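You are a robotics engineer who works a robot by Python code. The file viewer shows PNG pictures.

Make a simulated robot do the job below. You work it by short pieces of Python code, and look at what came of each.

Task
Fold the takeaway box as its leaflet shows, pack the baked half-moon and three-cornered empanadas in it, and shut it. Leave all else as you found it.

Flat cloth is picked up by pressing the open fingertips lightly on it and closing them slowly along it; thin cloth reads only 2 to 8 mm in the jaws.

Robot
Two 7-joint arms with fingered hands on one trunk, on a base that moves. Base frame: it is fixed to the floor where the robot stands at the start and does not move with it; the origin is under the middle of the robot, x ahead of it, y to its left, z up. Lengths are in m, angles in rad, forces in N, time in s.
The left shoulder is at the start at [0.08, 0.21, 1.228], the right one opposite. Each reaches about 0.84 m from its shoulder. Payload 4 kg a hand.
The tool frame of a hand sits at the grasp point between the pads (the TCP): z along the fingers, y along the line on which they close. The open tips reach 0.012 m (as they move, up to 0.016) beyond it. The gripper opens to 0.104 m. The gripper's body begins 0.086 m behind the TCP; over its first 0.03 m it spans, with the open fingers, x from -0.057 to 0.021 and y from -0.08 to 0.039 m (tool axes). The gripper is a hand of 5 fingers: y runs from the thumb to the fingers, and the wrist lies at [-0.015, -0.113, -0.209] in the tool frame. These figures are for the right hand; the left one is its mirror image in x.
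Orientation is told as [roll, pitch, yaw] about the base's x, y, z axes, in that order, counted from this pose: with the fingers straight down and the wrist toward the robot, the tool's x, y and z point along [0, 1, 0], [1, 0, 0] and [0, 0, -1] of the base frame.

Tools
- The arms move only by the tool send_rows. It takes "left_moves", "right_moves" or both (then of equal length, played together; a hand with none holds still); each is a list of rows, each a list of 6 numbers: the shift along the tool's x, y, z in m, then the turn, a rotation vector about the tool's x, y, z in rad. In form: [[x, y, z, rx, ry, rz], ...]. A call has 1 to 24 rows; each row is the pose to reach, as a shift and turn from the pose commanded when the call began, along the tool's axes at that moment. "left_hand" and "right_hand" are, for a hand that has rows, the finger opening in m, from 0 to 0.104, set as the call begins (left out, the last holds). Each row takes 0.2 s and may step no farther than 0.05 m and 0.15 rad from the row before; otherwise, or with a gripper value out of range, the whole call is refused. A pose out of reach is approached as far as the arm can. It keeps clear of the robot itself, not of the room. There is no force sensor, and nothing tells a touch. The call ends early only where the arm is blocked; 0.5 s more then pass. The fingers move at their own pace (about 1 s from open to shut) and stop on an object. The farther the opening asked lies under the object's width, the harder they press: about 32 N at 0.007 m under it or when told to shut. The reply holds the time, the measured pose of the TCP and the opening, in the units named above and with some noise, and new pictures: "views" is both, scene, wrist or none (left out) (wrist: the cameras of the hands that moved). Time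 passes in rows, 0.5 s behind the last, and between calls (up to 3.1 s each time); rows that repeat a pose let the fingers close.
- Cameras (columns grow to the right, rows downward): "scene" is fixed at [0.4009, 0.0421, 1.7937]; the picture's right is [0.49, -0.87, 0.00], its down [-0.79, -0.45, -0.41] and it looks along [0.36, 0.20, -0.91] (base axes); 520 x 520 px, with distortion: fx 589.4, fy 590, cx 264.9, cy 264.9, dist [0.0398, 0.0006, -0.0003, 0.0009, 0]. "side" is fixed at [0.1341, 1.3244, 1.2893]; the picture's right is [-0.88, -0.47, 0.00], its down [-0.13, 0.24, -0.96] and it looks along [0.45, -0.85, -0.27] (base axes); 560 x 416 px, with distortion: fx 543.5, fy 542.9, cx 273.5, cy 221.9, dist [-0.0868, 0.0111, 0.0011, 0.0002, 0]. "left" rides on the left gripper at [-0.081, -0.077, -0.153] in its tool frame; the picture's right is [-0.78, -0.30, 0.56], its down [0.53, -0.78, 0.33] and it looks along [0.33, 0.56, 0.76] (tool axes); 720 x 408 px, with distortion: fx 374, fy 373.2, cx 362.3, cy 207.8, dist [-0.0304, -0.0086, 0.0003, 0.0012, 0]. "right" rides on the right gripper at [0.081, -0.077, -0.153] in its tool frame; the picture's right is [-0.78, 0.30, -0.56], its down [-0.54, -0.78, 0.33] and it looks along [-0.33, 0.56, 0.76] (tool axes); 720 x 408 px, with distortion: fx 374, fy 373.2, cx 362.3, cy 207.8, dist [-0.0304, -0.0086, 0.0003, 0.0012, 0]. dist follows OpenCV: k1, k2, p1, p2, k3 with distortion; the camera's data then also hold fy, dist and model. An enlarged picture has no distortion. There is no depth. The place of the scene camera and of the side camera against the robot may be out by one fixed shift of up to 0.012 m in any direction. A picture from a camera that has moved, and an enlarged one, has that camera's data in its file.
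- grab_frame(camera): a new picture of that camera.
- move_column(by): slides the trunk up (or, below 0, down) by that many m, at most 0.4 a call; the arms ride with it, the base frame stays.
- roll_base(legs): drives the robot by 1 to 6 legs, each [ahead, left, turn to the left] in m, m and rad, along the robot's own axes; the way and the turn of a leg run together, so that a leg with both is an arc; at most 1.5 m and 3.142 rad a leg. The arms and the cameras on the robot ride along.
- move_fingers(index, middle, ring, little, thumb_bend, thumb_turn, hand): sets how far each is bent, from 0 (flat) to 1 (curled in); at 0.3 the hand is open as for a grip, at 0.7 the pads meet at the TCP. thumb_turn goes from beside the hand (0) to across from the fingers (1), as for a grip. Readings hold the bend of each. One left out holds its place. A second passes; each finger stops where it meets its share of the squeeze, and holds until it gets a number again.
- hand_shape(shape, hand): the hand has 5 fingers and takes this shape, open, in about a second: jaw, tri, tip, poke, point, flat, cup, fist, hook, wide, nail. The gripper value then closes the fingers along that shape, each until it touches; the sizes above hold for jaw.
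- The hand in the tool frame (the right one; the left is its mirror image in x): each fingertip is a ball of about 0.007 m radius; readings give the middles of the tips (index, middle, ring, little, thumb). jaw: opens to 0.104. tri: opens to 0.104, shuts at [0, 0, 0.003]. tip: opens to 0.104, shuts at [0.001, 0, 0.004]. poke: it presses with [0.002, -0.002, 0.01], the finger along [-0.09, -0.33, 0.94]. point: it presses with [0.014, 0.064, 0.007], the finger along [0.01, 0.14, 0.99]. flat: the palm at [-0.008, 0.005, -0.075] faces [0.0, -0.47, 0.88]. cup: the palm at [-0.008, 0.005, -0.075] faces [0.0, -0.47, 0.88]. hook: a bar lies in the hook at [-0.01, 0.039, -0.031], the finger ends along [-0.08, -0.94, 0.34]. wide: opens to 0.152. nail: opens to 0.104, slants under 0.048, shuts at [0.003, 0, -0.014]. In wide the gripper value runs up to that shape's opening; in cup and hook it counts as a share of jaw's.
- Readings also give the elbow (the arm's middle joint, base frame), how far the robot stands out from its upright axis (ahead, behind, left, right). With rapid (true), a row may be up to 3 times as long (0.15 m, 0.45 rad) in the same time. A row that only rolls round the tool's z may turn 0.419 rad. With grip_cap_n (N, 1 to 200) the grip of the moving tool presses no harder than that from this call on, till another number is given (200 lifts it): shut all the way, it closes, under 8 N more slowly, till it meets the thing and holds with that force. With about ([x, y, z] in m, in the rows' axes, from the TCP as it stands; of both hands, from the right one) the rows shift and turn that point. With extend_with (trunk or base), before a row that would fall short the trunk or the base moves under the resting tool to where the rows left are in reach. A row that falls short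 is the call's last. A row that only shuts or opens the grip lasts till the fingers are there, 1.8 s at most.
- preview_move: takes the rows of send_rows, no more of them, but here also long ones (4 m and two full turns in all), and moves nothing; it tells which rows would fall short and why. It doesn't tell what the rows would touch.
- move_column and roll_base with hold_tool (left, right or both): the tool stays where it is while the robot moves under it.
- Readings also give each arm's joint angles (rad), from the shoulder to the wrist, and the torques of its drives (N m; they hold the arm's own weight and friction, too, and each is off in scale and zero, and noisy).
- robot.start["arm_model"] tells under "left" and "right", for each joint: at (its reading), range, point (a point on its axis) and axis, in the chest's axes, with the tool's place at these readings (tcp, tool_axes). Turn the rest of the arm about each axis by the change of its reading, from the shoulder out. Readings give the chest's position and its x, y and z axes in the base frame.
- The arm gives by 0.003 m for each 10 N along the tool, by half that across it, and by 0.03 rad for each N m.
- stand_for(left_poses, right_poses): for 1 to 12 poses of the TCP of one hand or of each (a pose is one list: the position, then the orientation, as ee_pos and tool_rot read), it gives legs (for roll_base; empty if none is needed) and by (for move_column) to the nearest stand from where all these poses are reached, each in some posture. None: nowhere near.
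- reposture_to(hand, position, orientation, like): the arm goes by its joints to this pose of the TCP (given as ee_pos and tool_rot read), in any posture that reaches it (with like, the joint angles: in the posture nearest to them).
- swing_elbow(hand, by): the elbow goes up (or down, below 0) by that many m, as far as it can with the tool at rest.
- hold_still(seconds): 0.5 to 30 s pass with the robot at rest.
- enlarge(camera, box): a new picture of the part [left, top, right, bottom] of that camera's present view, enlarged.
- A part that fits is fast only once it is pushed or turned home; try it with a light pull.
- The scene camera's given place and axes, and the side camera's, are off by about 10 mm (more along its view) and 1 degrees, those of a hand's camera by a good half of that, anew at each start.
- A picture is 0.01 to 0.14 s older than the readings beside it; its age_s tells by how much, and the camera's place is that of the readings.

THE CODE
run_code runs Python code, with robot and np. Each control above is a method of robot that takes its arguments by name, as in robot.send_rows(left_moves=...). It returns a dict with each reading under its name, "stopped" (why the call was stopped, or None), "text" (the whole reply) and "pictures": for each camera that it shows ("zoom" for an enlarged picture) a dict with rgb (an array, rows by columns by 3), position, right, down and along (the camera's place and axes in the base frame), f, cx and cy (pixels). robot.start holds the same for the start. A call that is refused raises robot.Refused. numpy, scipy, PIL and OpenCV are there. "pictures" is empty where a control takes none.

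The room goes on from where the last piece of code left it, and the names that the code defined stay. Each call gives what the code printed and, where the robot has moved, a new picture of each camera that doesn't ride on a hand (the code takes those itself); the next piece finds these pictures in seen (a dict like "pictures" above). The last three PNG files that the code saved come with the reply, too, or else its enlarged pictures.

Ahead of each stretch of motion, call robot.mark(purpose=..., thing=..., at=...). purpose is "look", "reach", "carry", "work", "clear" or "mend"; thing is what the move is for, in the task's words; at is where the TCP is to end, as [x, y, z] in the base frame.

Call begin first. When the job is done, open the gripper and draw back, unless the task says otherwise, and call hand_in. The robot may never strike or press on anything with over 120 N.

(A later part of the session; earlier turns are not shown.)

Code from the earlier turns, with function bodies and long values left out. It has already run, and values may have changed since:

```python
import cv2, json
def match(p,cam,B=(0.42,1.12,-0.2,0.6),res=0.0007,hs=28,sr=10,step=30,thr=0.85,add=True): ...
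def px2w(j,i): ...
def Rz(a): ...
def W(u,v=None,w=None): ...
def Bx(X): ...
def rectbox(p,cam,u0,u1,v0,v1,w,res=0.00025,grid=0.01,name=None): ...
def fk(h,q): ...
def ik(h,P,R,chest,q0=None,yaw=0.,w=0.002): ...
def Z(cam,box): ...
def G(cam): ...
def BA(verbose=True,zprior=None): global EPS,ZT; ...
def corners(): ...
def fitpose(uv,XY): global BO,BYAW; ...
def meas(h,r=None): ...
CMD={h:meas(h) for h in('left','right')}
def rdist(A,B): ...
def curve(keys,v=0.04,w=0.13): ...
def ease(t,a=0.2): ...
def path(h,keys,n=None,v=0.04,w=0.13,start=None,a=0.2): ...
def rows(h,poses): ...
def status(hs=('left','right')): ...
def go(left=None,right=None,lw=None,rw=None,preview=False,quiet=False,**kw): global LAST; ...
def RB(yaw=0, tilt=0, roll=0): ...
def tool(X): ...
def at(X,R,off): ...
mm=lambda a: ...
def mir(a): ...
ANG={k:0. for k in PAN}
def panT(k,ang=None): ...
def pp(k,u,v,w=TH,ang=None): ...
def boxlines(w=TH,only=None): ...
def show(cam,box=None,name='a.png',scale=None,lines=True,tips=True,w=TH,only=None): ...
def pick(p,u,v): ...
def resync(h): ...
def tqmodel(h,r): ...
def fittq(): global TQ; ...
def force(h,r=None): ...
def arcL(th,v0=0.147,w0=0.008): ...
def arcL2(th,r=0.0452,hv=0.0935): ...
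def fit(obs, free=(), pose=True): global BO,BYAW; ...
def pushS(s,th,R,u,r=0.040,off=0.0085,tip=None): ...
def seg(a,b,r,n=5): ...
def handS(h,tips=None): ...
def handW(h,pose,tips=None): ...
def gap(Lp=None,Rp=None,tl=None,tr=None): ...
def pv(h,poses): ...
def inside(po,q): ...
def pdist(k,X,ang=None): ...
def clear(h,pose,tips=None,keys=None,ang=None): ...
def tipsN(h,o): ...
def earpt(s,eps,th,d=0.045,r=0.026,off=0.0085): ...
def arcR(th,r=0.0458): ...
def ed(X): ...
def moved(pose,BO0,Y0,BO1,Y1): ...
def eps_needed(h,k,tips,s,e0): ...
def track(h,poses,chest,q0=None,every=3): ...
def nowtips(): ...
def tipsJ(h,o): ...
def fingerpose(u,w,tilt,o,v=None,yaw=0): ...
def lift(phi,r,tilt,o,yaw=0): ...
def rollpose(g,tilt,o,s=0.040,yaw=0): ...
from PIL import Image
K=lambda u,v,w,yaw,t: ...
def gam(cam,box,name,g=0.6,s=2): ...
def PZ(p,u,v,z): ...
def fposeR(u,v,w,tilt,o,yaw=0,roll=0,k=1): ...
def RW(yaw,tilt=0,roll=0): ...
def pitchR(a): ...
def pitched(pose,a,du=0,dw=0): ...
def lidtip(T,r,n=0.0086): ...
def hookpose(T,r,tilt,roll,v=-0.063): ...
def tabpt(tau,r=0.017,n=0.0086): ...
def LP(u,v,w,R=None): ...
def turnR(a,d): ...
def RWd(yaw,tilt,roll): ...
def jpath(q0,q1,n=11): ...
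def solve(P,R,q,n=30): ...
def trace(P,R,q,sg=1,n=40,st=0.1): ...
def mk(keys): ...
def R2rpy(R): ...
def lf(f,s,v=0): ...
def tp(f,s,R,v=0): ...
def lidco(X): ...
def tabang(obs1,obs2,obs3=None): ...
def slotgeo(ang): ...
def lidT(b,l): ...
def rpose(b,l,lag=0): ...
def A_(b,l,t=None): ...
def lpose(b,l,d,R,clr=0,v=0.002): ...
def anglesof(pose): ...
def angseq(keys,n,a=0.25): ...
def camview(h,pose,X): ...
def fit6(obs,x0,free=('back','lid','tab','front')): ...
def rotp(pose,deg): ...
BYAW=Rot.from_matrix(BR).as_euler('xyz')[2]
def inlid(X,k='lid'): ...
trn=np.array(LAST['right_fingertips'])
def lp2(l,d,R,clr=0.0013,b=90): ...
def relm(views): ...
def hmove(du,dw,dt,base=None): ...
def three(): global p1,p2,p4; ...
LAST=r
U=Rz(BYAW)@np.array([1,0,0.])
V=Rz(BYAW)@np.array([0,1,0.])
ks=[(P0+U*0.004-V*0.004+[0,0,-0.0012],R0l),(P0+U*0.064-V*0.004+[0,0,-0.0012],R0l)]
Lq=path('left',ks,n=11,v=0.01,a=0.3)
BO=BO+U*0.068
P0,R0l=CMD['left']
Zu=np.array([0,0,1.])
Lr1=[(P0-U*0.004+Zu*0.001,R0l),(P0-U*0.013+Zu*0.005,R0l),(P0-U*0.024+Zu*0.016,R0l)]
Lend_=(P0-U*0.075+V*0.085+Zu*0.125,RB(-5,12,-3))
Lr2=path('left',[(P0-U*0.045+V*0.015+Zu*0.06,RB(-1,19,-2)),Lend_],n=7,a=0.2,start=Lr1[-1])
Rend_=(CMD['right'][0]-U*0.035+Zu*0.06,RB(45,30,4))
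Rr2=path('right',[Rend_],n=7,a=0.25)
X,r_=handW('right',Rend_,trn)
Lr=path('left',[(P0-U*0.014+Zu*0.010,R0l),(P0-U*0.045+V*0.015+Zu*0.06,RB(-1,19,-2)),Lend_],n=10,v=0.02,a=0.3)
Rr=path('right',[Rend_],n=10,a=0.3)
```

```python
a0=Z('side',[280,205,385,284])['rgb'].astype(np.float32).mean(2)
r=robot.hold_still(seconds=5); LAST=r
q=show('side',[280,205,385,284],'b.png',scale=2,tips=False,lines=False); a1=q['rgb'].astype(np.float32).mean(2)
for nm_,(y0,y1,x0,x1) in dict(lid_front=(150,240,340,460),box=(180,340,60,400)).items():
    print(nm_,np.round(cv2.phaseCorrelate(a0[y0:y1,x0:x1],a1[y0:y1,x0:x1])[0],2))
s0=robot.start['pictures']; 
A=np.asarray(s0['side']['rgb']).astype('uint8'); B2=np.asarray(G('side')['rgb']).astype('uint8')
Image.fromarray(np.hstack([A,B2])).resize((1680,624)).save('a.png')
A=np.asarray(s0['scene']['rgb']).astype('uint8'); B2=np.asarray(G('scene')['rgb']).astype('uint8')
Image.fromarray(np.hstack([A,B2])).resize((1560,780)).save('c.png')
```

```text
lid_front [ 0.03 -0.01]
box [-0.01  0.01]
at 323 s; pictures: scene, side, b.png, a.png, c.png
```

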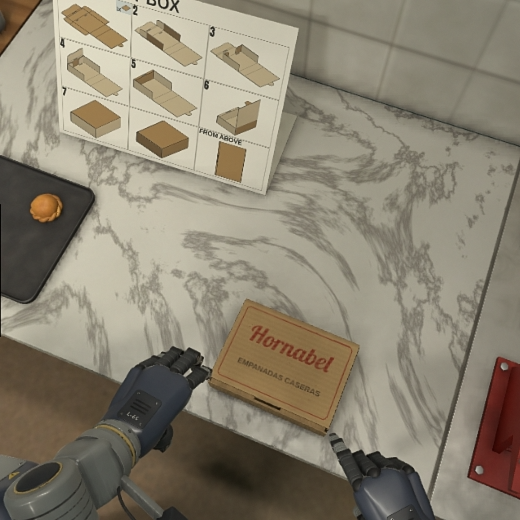

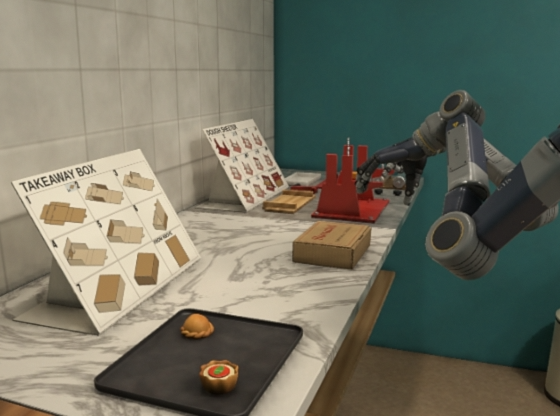

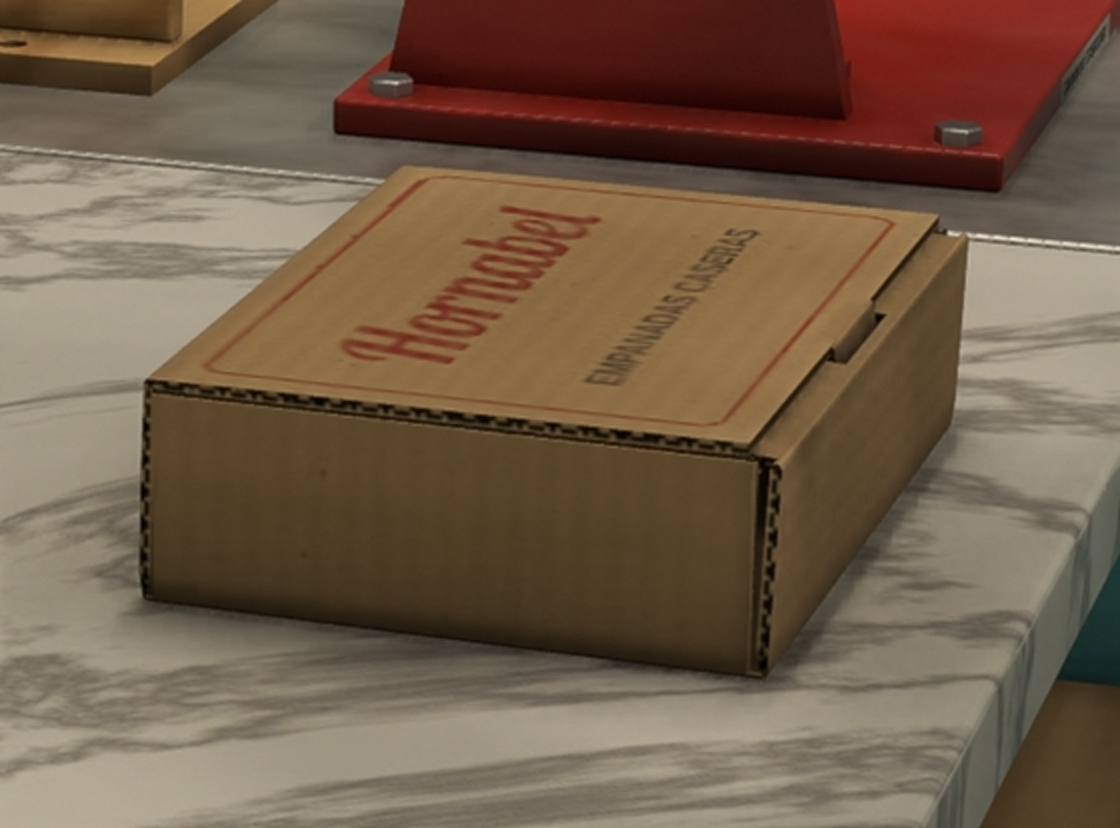

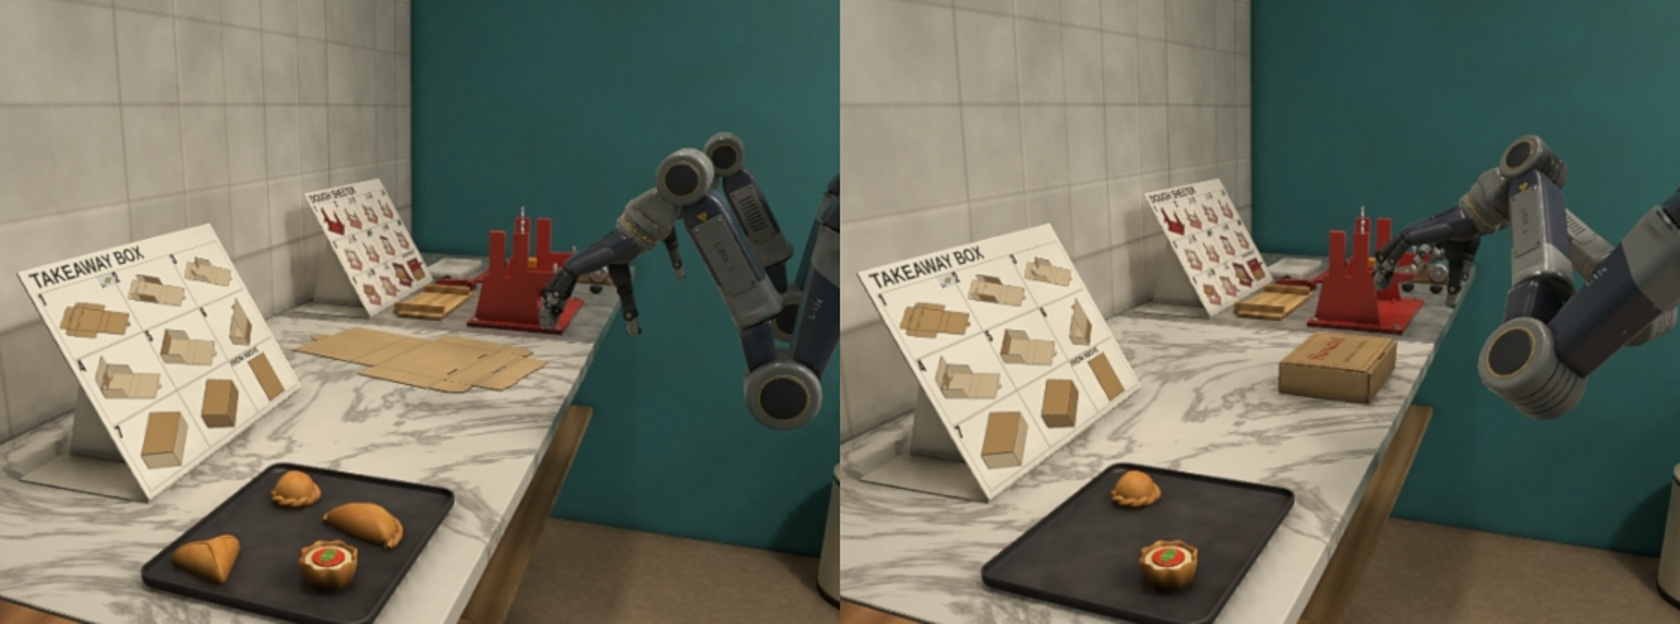

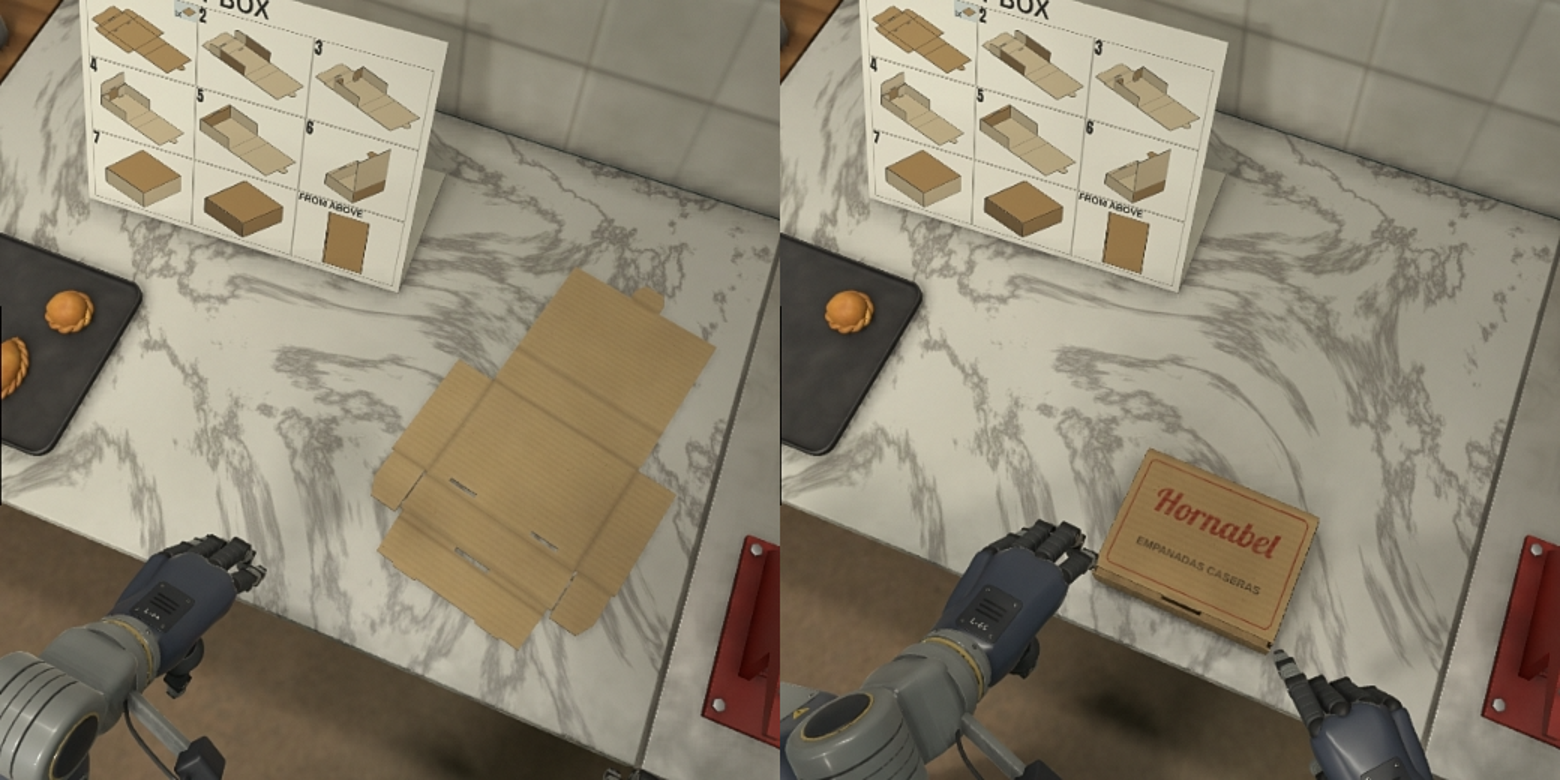

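Request:
hand_in()

```text
Handed in.
```

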